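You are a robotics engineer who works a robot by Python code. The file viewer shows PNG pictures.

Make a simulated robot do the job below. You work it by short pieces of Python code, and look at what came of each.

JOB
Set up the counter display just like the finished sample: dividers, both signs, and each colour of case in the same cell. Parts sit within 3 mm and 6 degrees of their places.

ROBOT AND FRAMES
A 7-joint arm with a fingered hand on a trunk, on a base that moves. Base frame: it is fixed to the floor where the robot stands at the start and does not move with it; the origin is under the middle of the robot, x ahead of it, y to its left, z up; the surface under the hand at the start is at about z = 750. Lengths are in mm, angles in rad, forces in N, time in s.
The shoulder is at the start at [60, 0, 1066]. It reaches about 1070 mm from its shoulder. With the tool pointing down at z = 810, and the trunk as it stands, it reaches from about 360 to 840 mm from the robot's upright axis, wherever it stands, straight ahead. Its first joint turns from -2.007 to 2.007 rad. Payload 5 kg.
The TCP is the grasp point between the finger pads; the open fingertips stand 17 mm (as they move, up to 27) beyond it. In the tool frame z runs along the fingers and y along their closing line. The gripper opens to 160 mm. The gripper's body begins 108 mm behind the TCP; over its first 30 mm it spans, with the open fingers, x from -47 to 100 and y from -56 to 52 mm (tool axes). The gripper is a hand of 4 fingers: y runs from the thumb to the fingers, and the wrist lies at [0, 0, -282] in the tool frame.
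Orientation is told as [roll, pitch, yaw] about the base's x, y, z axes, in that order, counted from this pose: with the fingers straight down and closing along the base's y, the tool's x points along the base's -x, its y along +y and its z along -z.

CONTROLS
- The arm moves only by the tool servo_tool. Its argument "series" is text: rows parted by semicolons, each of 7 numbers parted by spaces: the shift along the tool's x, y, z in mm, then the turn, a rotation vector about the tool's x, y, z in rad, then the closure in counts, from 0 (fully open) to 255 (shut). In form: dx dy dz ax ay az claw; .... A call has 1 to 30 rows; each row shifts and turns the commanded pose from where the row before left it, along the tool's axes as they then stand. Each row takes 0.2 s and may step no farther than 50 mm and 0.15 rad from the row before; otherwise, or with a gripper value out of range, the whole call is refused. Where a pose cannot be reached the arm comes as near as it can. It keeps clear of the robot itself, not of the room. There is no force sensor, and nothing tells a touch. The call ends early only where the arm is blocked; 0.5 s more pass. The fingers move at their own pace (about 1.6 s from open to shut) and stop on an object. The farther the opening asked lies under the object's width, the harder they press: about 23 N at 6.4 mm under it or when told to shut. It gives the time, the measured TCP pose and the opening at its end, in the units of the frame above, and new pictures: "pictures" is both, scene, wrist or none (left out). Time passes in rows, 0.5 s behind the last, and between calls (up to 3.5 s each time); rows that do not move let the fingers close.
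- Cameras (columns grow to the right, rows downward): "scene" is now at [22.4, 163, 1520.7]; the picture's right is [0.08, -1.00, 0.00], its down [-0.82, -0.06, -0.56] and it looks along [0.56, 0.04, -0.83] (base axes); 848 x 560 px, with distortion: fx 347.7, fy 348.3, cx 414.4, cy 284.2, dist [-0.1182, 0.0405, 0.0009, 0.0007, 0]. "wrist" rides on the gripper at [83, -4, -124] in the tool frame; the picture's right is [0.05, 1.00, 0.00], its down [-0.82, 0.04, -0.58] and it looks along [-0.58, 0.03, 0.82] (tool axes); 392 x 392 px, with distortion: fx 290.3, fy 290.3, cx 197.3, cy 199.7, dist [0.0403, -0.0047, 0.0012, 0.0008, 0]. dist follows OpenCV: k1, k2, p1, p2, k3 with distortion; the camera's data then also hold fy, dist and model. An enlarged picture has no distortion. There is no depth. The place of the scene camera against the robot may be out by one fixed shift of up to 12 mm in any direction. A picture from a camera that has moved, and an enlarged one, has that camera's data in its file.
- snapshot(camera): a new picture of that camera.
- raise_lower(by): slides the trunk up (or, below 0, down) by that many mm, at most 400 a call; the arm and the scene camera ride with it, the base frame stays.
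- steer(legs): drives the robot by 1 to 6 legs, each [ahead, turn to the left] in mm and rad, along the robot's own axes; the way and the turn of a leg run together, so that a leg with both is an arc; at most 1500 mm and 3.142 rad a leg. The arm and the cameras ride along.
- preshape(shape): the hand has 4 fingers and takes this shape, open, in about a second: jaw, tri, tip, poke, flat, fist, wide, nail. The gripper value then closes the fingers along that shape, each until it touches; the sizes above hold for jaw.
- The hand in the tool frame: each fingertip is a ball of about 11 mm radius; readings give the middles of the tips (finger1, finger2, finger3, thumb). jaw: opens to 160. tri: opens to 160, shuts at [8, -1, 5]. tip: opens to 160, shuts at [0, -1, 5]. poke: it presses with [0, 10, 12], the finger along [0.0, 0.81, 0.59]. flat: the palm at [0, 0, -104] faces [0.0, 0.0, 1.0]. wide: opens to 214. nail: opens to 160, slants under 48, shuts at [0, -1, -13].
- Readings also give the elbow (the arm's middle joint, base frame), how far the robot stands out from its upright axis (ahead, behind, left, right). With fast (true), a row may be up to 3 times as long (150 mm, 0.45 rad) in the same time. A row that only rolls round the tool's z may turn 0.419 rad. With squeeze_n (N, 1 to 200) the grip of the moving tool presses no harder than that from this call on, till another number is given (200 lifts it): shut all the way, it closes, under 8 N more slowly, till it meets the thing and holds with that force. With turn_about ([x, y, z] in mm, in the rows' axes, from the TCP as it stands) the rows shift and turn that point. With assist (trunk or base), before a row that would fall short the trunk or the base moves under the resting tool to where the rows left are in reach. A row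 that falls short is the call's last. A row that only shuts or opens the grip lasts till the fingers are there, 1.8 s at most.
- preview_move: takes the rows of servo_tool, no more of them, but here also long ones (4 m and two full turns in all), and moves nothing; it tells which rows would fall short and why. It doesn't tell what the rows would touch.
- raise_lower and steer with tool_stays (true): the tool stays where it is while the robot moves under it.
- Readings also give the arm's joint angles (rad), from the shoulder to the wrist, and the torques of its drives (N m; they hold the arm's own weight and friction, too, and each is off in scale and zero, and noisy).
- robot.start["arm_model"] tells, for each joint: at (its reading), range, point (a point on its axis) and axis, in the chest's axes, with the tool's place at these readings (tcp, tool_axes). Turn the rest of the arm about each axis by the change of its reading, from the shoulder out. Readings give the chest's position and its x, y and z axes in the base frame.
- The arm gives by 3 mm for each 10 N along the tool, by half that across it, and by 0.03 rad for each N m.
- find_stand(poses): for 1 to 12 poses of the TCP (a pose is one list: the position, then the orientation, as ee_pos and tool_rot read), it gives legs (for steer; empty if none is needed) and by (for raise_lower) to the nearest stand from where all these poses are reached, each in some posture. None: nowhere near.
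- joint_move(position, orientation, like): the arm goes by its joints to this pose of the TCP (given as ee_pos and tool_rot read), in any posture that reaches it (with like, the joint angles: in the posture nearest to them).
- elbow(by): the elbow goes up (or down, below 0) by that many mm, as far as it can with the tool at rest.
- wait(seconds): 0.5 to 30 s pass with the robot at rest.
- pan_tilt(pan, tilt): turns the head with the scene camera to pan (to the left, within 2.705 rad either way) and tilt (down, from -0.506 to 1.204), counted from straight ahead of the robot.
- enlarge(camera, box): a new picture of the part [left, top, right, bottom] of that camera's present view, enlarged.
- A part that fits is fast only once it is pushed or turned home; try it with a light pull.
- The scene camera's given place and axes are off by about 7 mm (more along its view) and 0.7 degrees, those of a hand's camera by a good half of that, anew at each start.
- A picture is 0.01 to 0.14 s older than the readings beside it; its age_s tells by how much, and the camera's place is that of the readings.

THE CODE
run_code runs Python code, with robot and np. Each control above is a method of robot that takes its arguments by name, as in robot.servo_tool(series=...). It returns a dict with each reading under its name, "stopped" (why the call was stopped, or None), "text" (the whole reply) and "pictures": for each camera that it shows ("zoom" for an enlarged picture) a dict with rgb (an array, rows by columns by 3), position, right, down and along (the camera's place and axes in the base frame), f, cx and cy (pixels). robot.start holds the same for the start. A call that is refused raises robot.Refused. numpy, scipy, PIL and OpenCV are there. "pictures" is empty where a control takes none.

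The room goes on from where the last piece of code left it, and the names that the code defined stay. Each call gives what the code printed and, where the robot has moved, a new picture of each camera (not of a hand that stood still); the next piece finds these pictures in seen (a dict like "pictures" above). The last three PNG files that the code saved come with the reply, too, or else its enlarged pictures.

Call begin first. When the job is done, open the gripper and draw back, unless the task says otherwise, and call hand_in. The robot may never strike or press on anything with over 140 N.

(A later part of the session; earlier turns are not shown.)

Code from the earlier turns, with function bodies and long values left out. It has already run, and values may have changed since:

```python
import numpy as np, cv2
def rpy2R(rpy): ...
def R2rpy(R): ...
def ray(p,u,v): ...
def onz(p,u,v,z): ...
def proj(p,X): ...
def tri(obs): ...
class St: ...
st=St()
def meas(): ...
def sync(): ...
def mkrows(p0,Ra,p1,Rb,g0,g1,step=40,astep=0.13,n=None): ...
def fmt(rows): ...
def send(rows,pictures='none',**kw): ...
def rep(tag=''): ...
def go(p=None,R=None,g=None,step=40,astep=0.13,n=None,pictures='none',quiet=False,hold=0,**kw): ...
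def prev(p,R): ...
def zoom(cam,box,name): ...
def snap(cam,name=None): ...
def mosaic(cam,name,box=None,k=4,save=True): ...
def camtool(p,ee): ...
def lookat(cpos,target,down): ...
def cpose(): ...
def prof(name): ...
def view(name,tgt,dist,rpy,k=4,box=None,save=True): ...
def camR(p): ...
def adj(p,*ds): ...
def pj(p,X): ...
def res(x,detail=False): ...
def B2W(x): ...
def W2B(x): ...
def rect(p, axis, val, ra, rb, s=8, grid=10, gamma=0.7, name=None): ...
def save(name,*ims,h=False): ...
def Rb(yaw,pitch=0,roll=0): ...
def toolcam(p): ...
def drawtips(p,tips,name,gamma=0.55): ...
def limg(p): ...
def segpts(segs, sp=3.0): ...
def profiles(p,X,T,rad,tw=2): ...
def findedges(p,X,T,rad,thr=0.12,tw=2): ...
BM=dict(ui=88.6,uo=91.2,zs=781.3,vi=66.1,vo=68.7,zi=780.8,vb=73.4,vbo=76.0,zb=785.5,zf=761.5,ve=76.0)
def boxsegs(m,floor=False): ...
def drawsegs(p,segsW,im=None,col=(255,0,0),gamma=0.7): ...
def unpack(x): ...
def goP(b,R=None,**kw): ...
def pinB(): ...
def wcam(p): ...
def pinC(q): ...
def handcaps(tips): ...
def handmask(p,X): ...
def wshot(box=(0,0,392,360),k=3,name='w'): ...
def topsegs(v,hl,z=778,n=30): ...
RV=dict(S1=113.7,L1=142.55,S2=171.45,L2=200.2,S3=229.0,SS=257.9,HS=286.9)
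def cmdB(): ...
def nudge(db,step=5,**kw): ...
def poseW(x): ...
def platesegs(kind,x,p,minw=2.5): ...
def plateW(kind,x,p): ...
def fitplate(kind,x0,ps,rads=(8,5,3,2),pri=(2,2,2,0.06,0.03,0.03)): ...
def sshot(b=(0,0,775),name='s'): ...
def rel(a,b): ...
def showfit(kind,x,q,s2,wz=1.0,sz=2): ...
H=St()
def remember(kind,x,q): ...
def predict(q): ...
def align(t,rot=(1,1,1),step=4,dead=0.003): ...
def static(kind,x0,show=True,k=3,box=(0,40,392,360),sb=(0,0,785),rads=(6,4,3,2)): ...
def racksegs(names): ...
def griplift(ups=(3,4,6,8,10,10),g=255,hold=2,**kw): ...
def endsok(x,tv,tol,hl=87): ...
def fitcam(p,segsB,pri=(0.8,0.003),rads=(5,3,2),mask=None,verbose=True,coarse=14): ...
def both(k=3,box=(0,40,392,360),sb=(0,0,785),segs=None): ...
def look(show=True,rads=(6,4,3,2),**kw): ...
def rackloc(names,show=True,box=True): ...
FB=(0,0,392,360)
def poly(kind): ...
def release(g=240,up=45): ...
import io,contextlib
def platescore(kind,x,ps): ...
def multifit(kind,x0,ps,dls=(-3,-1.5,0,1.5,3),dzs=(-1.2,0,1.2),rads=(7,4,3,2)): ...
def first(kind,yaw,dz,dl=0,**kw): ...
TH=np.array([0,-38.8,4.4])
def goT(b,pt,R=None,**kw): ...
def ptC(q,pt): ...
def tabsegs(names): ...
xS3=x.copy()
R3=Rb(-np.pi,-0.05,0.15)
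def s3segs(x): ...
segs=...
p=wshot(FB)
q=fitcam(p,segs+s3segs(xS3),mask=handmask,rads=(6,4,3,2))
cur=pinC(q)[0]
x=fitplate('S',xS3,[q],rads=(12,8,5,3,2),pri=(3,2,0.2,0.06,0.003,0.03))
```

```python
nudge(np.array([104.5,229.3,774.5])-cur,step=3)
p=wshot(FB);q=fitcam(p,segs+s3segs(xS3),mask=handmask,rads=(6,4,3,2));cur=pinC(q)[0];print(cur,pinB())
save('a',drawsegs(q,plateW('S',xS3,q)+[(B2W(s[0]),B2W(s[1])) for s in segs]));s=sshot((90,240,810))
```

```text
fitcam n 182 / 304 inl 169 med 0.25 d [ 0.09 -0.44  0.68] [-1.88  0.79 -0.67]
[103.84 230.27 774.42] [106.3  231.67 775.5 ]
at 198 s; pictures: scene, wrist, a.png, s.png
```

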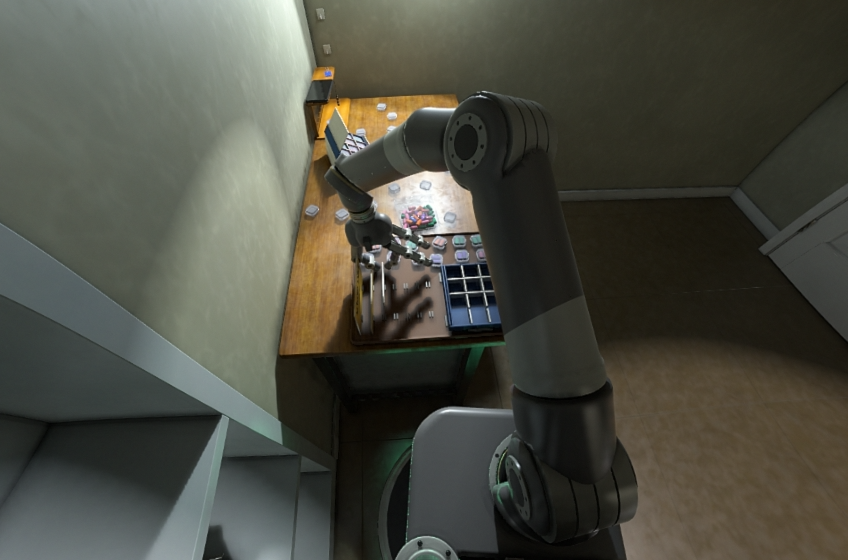

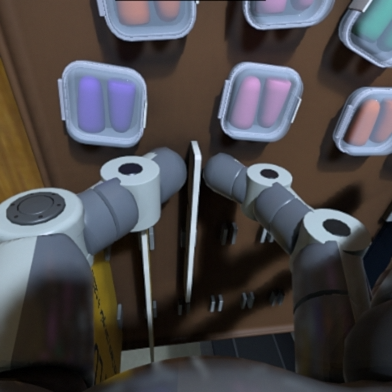

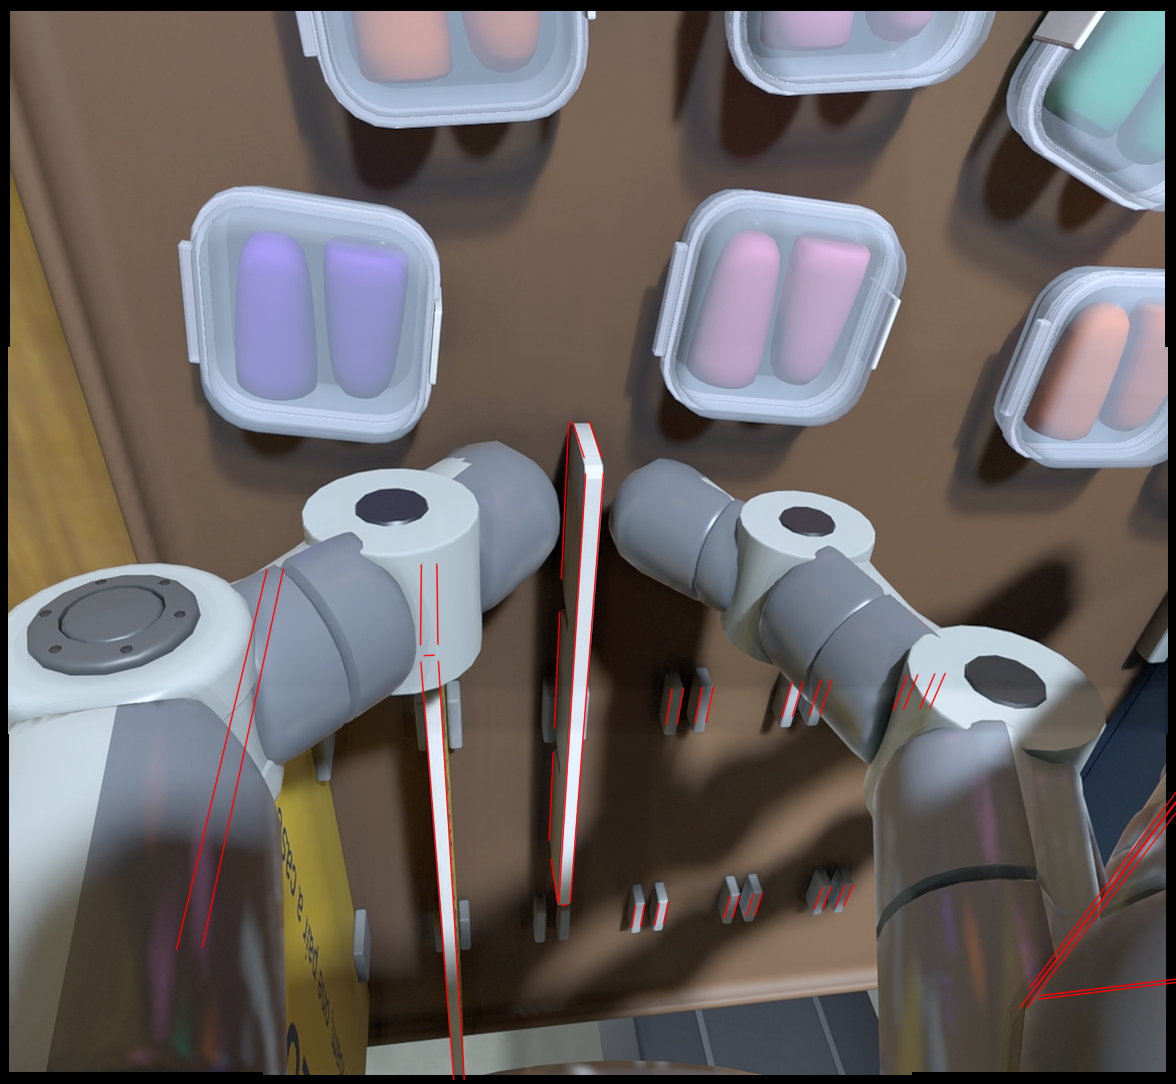

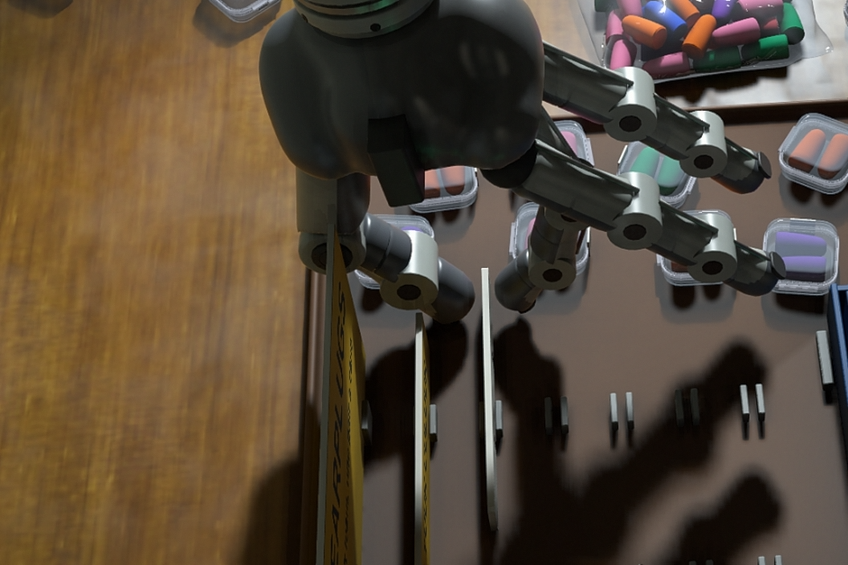

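```python
nudge([0.3,-0.5,-0.2])
griplift(ups=(3,4,8,10,10,10,10),hold=1)
goP([104,150,832],step=15)
goP([-44.7,52,832],Rb(-np.pi/2,-0.05,0.155),step=20)
goP([-43,50.5,806],step=8)
x=first('S',np.pi/2,14.6,dl=-52.3,box=FB)
```

```text
t 200.9 pos [569.8 301.8 835.4] rpy [0.145, -0.051, -3.01] open 0.2 err [ 0.19  1.25 -1.74] aerr [5. 2. 2.]
[[29.6, 95.2, 4.0], [-0.4, 8.9, 5.3], [-29.9, 94.3, 3.7], [0.6, -9.9, 3.6]]
 t 202.6 pos [579.7 222.9 834.3] rpy [0.145, -0.051, -3.01] open 0.2 err [ 0.84  0.76 -2.29] aerr [5. 2. 2.]
 t 205.6 pos [443.  106.1 834.6] rpy [0.156, -0.048, -1.446] open 0.2 err [ 0.09  1.28 -1.99] aerr [ 2. -1. -5.]
 t 206.8 pos [444.6 105.4 807.4] rpy [0.155, -0.047, -1.448] open 0.2 err [-0.19  1.85 -3.19] aerr [ 3.  0. -7.]
fitcam n 219 / 230 inl 188 med 0.44 d [-0.12 -0.15 -1.04] [ 3.21  1.13 -0.81]
fitcam n 221 / 336 inl 191 med 0.37 d [-0.69 -0.63 -0.88] [-0.38 -0.03  2.88]
pinch [-44.35  53.71 804.54] [[29.6, 95.2, 4.0], [-0.4, 8.9, 5.3], [-29.9, 94.3, 3.7], [0.6, -9.9, 3.6]]
292.9 [-43.66   0.46 789.75] [-0.0231, -0.0147, 1.5612]
292.7 [-43.66   0.46 789.76] [-0.0232, -0.0149, 1.5612]
260.7 [-43.92   2.12 790.48] [-0.019, -0.0215, 1.5643]
fitplate n 192 inl 169 x [-43.66   0.49 789.78] [-0.0229, -0.0156, 1.5612] sd [0.04 0.11 0.14] [0.0024, 0.0034, 0.0006]
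 bottom ends [-44.29 -64.6  788.76] [-43.04  65.57 790.79]
at 207 s; pictures: scene, wrist, s.png, a.png
```

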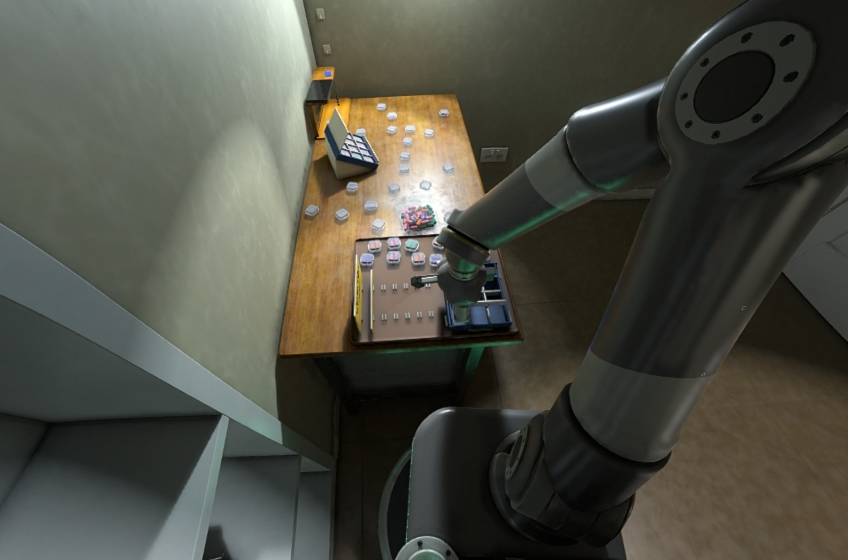

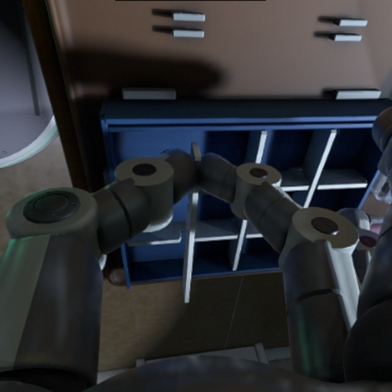

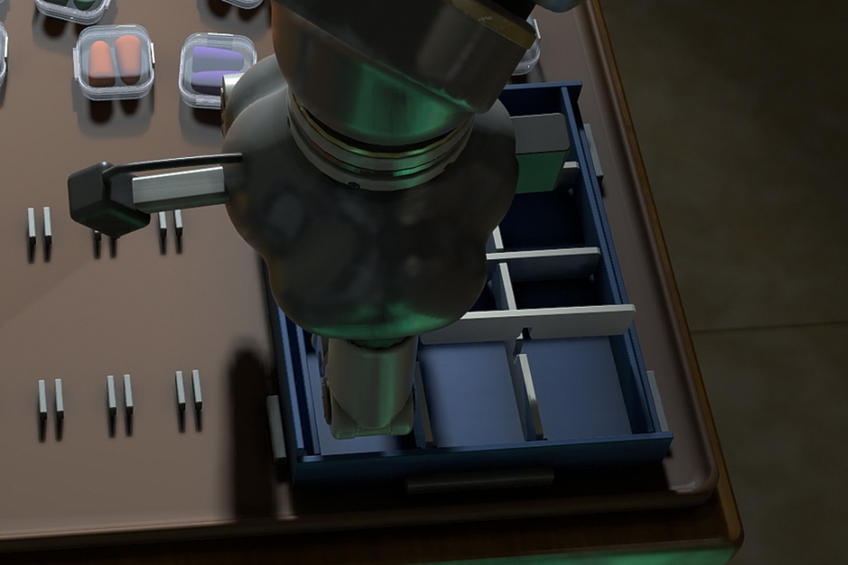

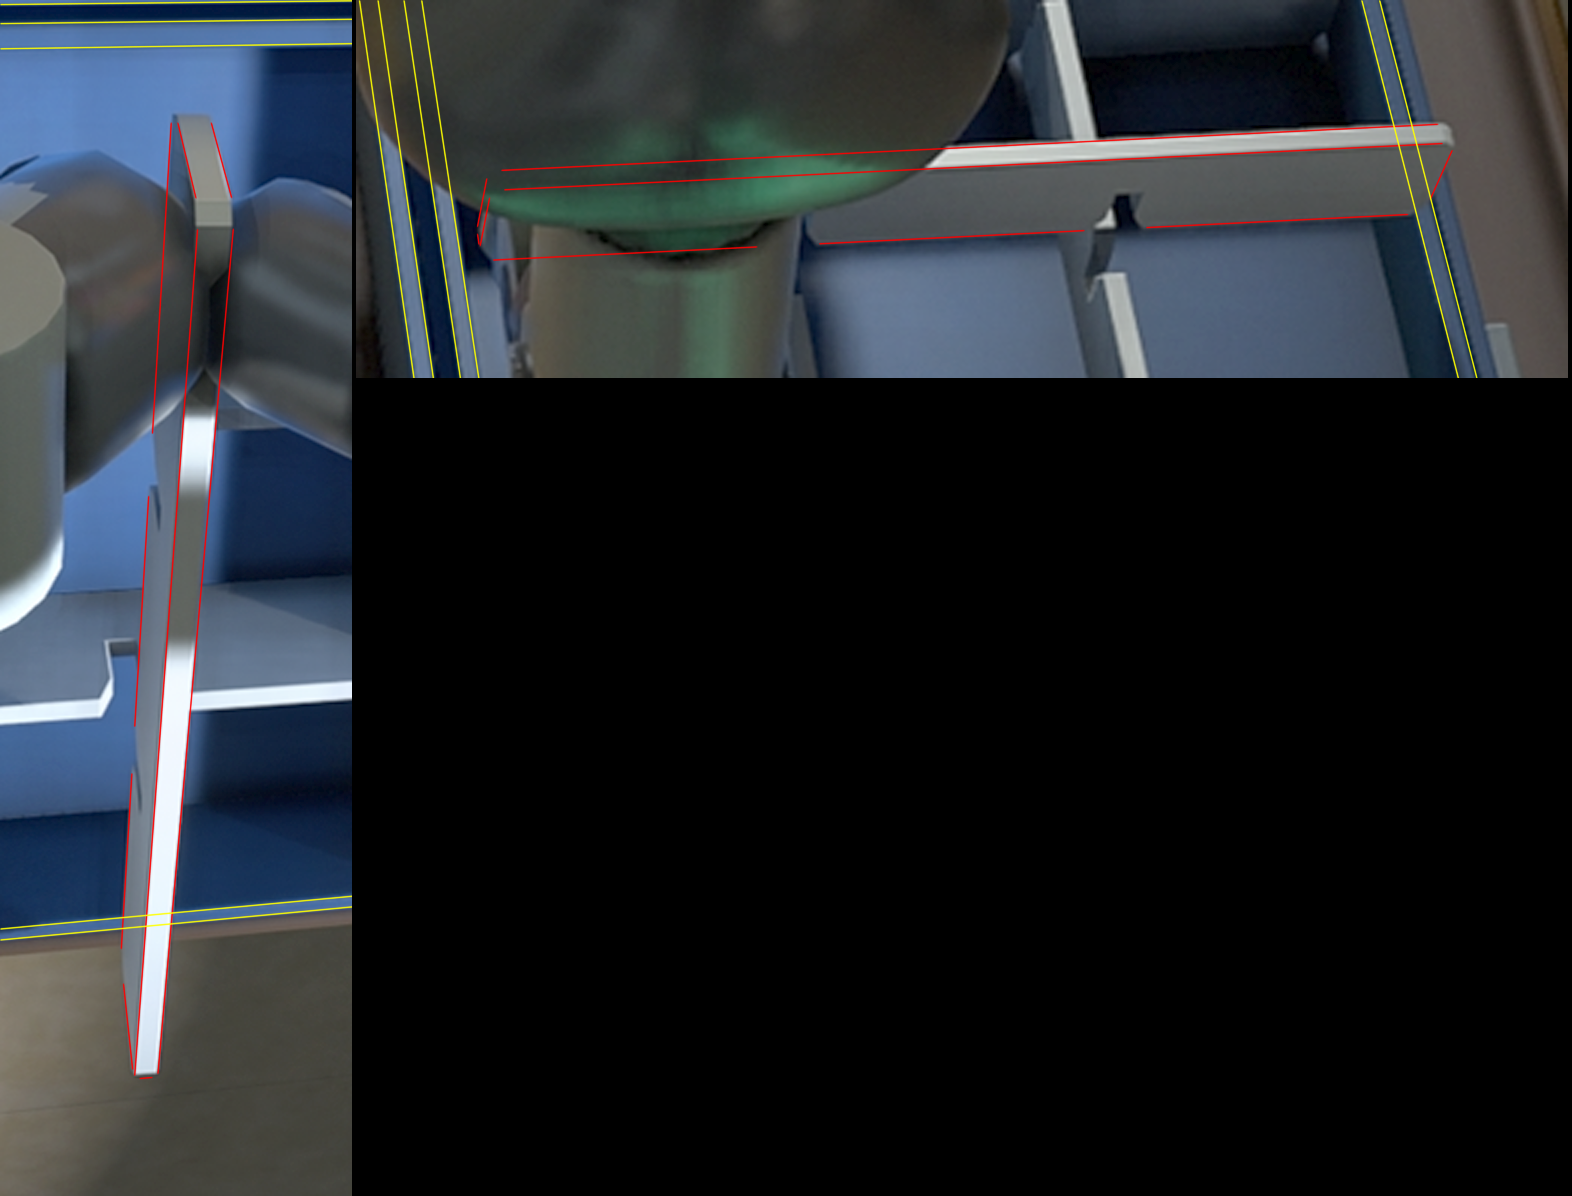

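```python
TU=-44.6
align([TU,0,783,-0.023,-0.003,np.pi/2],step=2)
x=look(show=False,box=FB)
if abs(x[0]-TU)<1.5 and abs(x[1])<1.4:
    align([TU+(x[0]-TU)*0.3,x[1]*0.3,775.5,0,0,np.pi/2],rot=(0,0,0),step=2);x=look(show=False,box=FB)
    if abs(x[0]-TU)<1.2 and abs(x[1])<1.1 and x[2]<778:
        align([TU+(x[0]-TU)*0.4,x[1]*0.4,769,0,0,np.pi/2],rot=(0,0,0),step=1.5);x=look(box=FB);print(st.r['fingertips'])
```

```text
fitcam n 210 / 222 inl 164 med 0.49 d [-0.62 -0.53 -2.34] [ 2.27  1.76 -0.8 ]
fitcam n 216 / 336 inl 179 med 0.35 d [-0.87 -0.57 -1.36] [-0.85  0.03  1.27]
fitplate n 185 inl 149 x [-44.38   1.23 781.42] [-0.0205, -0.0123, 1.5713] sd [0.04 0.13 0.17] [0.0026, 0.003, 0.0005]
 bottom ends [-44.35 -63.86 780.62] [-44.42  66.33 782.22]
 slip [-0.    0.27 -0.15] [0.0, -0.0043, 0.0012] pinch [-45.51  54.29 795.93] cmd [-44.42  50.22 798.6 ]
fitcam n 199 / 220 inl 151 med 0.63 d [ 0.08  0.05 -3.  ] [3.5  3.72 0.6 ]
fitcam n 201 / 336 inl 177 med 0.35 d [-0.96 -0.28 -0.85] [-0.57  0.36  1.06]
fitplate n 181 inl 153 x [-45.42  -0.32 775.5 ] [-0.0225, 0.0001, 1.5727] sd [0.05 0.14 0.15] [0.0024, 0.0036, 0.0006]
 bottom ends [-45.3  -65.42 775.51] [-45.54  64.78 775.49]
 slip [ 0.26 -0.7  -0.12] [-0.0016, 0.0123, 0.0013] pinch [-46.81  53.44 790.13] cmd [-44.57  49.35 792.68]
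fitcam n 198 / 223 inl 140 med 0.64 d [ 0.02 -2.27 -2.19] [-3.21  1.37 -0.77]
fitcam n 201 / 336 inl 177 med 0.4 d [-2.28 -3.7  -4.87] [-5.07  0.38  0.05]
fitplate n 163 inl 132 x [-43.73   2.31 770.89] [-0.0112, 0.0252, 1.5649] sd [0.06 0.13 0.18] [0.0029, 0.0042, 0.0011]
 bottom ends [-44.12 -62.77 772.53] [-43.35  67.39 769.25]
 slip [-0.82  0.98  0.89] [0.0114, 0.018, -0.0087] pinch [-44.36  55.18 784.25] cmd [-44.08  49.54 786.17]
[[29.6, 95.2, 4.0], [-0.4, 8.9, 5.3], [-29.9, 94.3, 3.7], [0.6, -9.9, 3.6]]
at 210 s; pictures: scene, wrist, s.png, a.png
```

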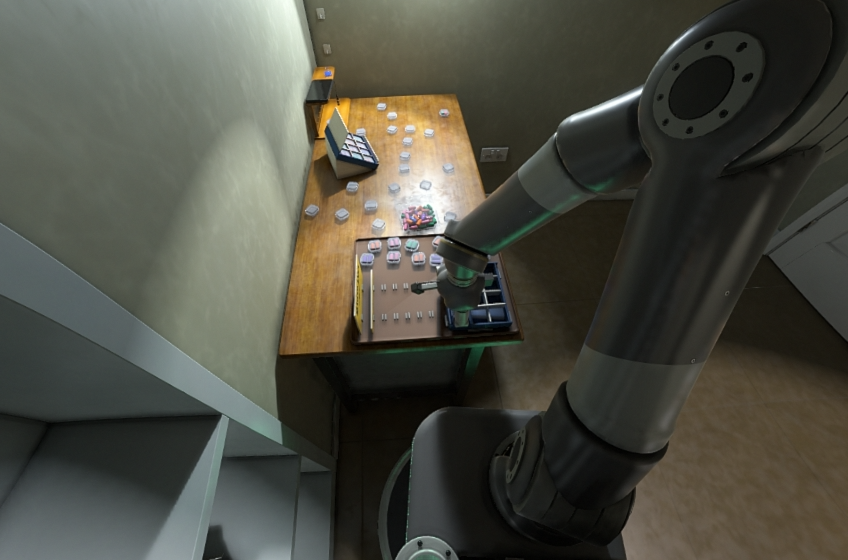

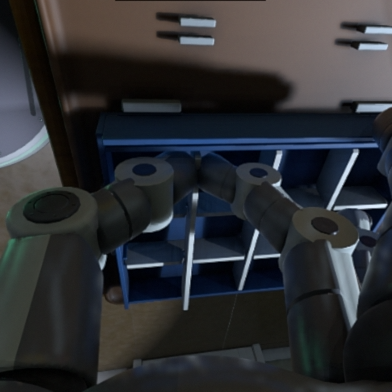

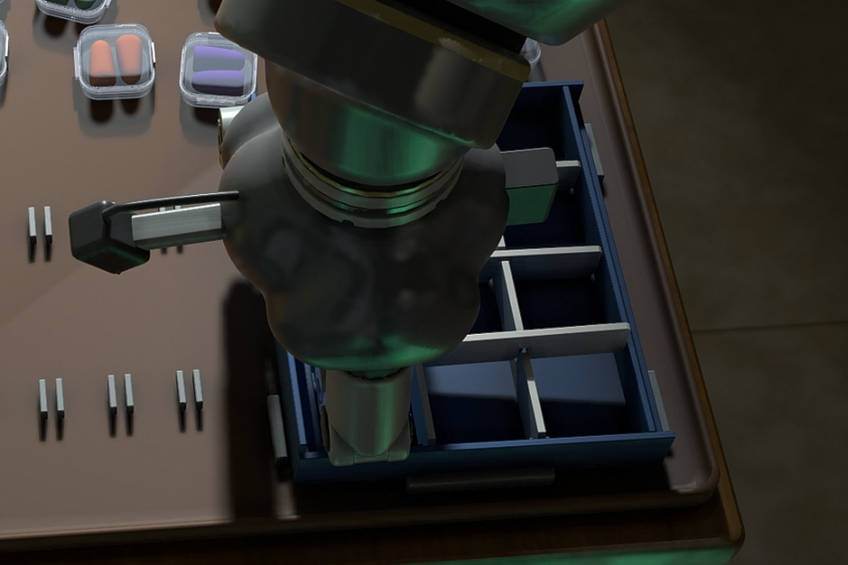

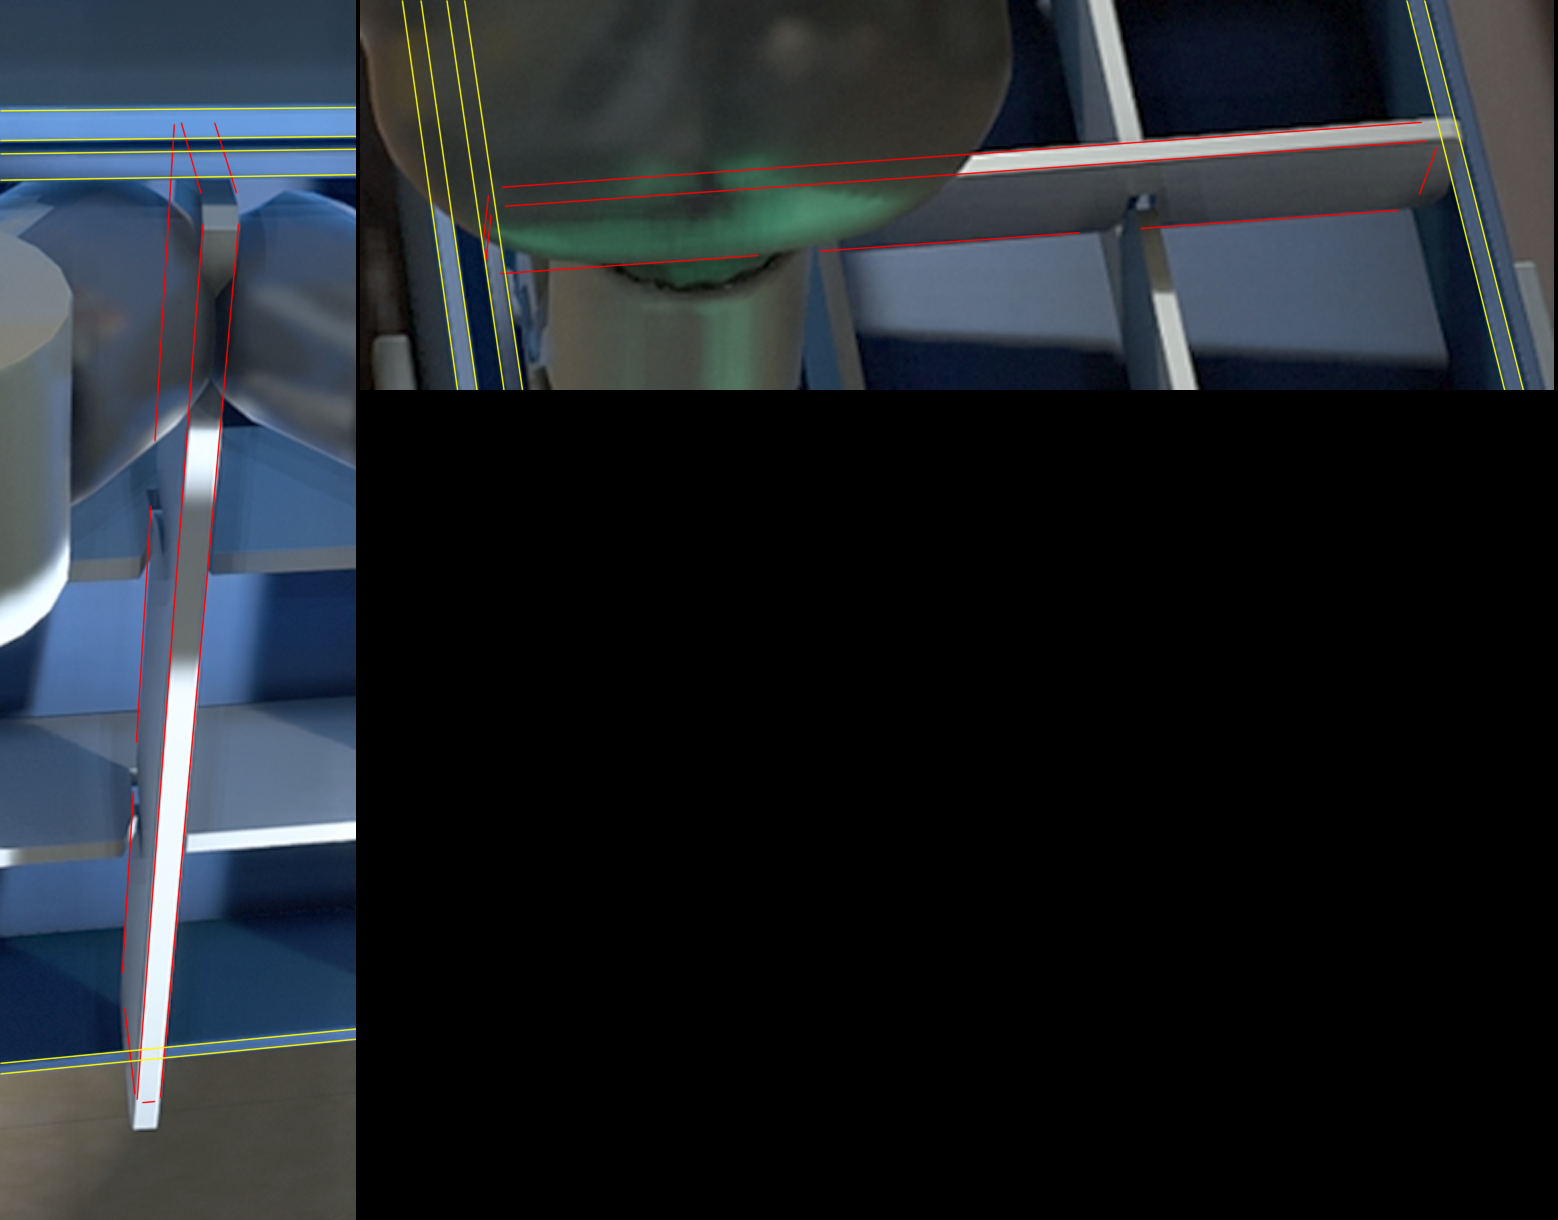

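```python
q,s2=H.q,H.s
out=[]
for pit in (0.04,0.06,0.08,0.1):
    for dl in (-1.5,0,1.5):
        xi=np.array([-44.3,1.5+dl,769.5+53*pit,-0.02,pit,1.567])
        with contextlib.redirect_stdout(io.StringIO()): xx=fitplate('S',xi,[q,s2],rads=(7,4,3,2))
        out.append((platescore('S',xx,[q,s2]),xx))
out.sort(key=lambda t:-t[0]);x=fitplate('S',out[0][1],[q,s2],rads=(3,2));remember('S',x,q)
showfit('S',x,q,s2)
xL1=fitplate('L',[0,-22.5,762.8,0,0,0],[q,s2])
save('b',drawsegs(q,[(B2W(t[0]),B2W(t[1])) for t in boxsegs(BM)]))
u,v=proj(snap('wrist'),B2W([-44,-40,780]))[0];zoom('wrist',[u-36,v-36,u+36,v+36],'c')
```

```text
fitplate n 172 inl 146 x [-43.48  -1.41 770.34] [-0.0179, 0.0635, 1.5543] sd [0.05 0.14 0.18] [0.0026, 0.0031, 0.0007]
 bottom ends [-44.56 -66.37 774.47] [-42.41  63.55 766.21]
fitplate n 169 inl 140 x [  1.28 -22.44 762.41] [0.0252, -0.0015, 0.0017] sd [0.07 0.11 0.14] [0.0061, 0.0027, 0.0014]
 bottom ends [-85.97 -22.59 762.28] [ 88.53 -22.29 762.54]
at 210 s; pictures: a.png, b.png, c.png
```

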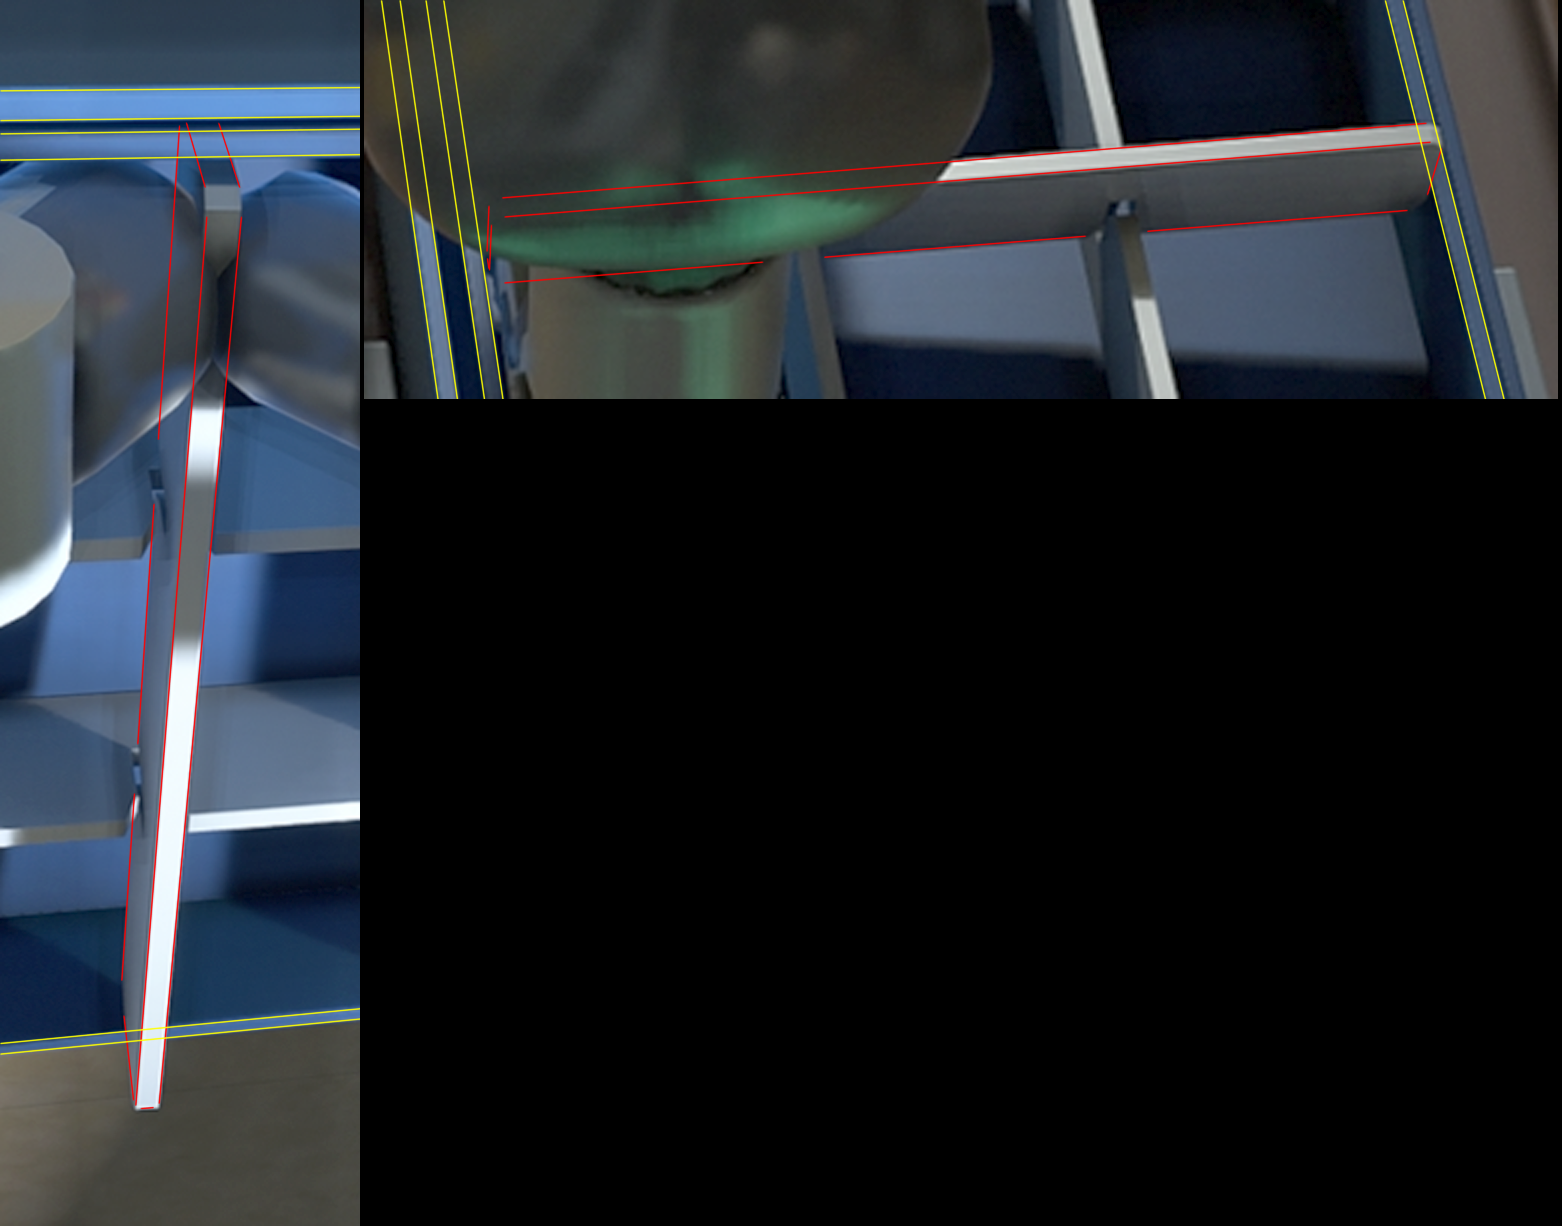

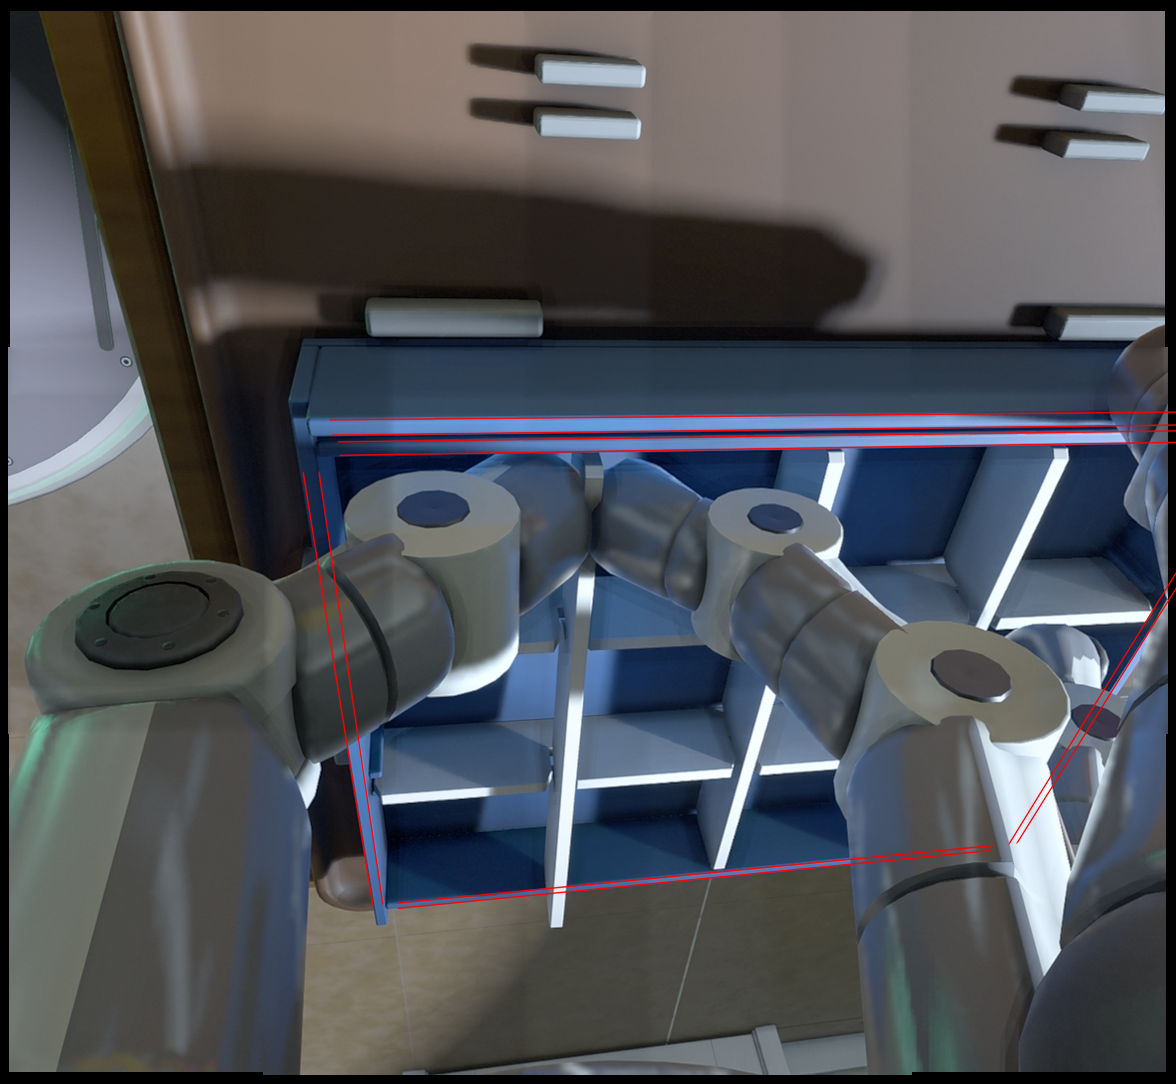

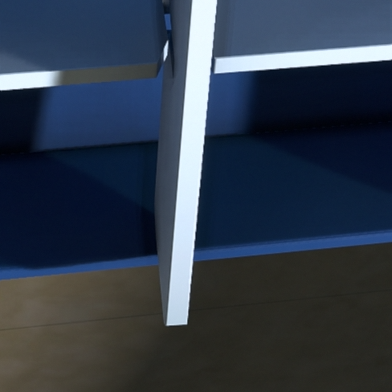

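```python
nudge([-0.3,1.6,0.5],step=1)
def refit(kind,pits,dls=(-1.5,0,1.5),arm=53,**kw):
    q,s2=both(**kw);x0=predict(q);out=[]
    for pit in pits:
        for dl in dls:
            xi=x0.copy();xi[4]=pit;xi[2]+=arm*(pit-x0[4]);xi[:2]+=dl*np.array([np.cos(x0[5]),np.sin(x0[5])])
            with contextlib.redirect_stdout(io.StringIO()): xx=fitplate(kind,xi,[q,s2],rads=(7,4,3,2))
            out.append((platescore(kind,xx,[q,s2]),xx))
    out.sort(key=lambda t:-t[0]);x=fitplate(kind,out[0][1],[q,s2],rads=(3,2));remember(kind,x,q);showfit(kind,x,q,s2);print('pinch',pinC(q)[0],'cmd',cmdB());return x
x=refit('S',(0,0.02,0.04,0.06),box=FB)
```

```text
fitcam n 205 / 221 inl 140 med 0.58 d [-0.86 -0.23 -1.55] [ 5.49 -2.43 -0.82]
fitcam n 202 / 336 inl 169 med 0.3 d [-0.71 -0.15 -2.16] [-0.53 -0.34 -0.01]
fitplate n 171 inl 153 x [-44.37  -0.83 772.03] [-0.019, 0.0413, 1.563] sd [0.05 0.13 0.15] [0.0024, 0.0034, 0.0007]
 bottom ends [-44.88 -65.87 774.72] [-43.86  64.21 769.34]
pinch [-45.24  53.88 784.69] cmd [-44.38  51.14 786.67]
at 211 s; pictures: scene, wrist, s.png, a.png
```

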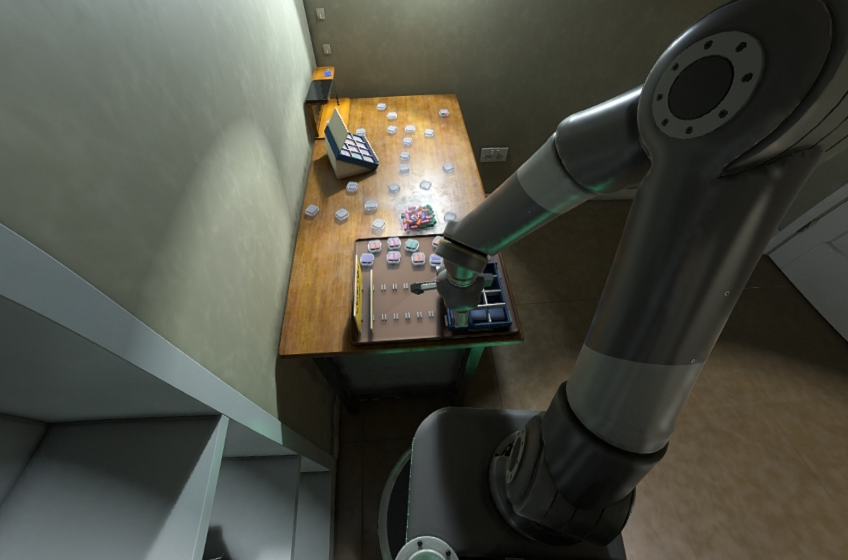

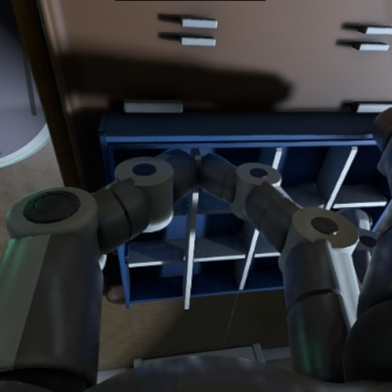

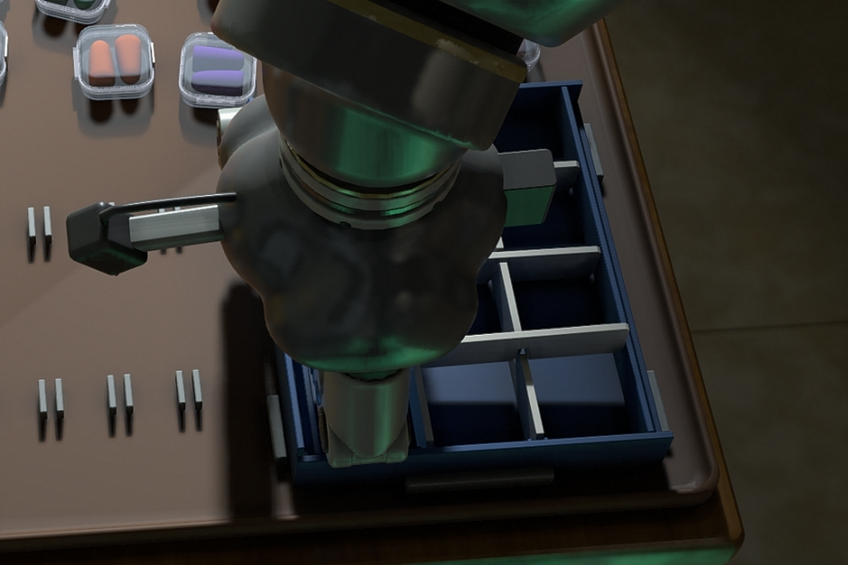

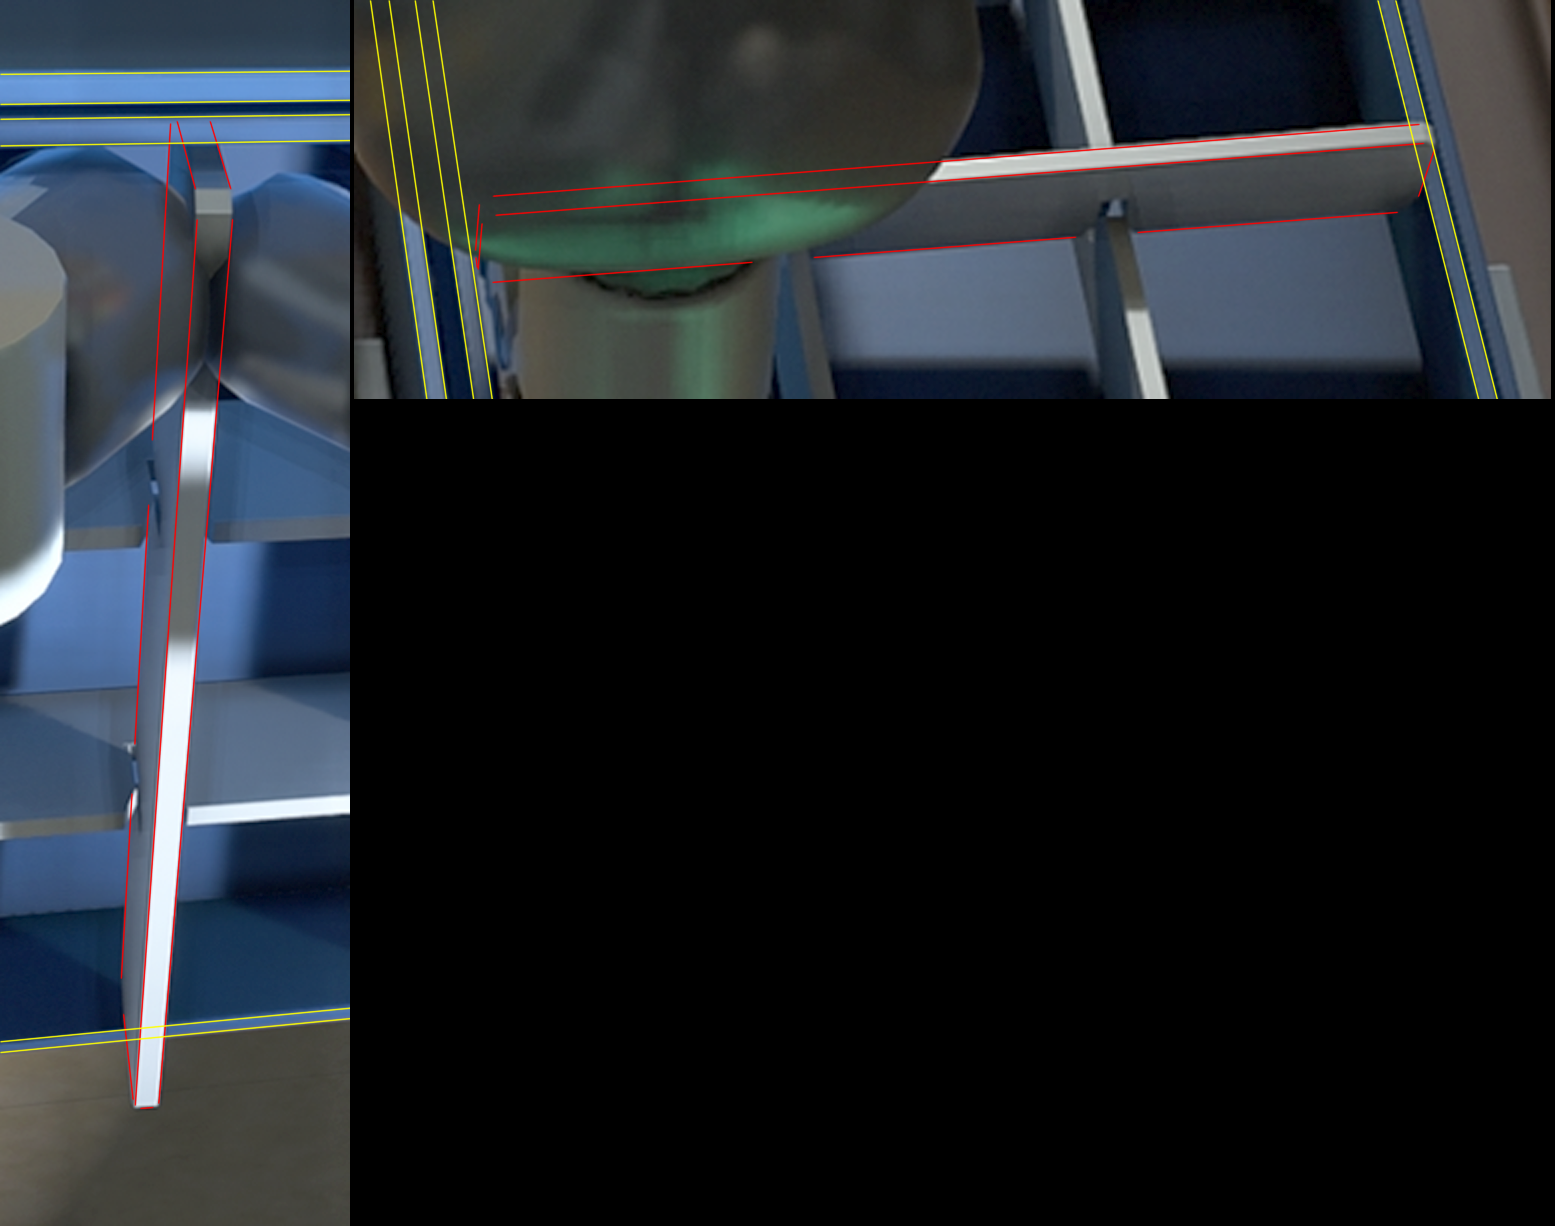

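```python
go(g=241,hold=3,quiet=True)
q,s2=both(box=FB)
out=[]
for z0,pit in ((762.8,0),(766,0.03),(769,0.03),(772,0.04),(766,0),(766,0.06)):
    with contextlib.redirect_stdout(io.StringIO()): xx=fitplate('S',[-44.4,-0.3,z0,0,pit,np.pi/2],[q,s2],rads=(7,4,3,2))
    out.append((platescore('S',xx,[q,s2]),xx))
out.sort(key=lambda t:-t[0]);x=fitplate('S',out[0][1],[q,s2],rads=(3,2));showfit('S',x,q,s2)
```

```text
fitcam n 225 / 265 inl 168 med 0.62 d [-0.51 -0.24 -1.72] [ 5.3  -3.66 -0.62]
fitcam n 194 / 336 inl 163 med 0.24 d [-0.74 -0.22 -2.08] [-0.61 -0.29  0.04]
fitplate n 184 inl 164 x [-43.81  -0.09 762.32] [-0.0107, -0.0006, 1.5667] sd [0.05 0.11 0.16] [0.0023, 0.0038, 0.0008]
 bottom ends [-44.07 -65.19 762.28] [-43.54  65.01 762.37]
at 212 s; pictures: scene, wrist, s.png, a.png
```

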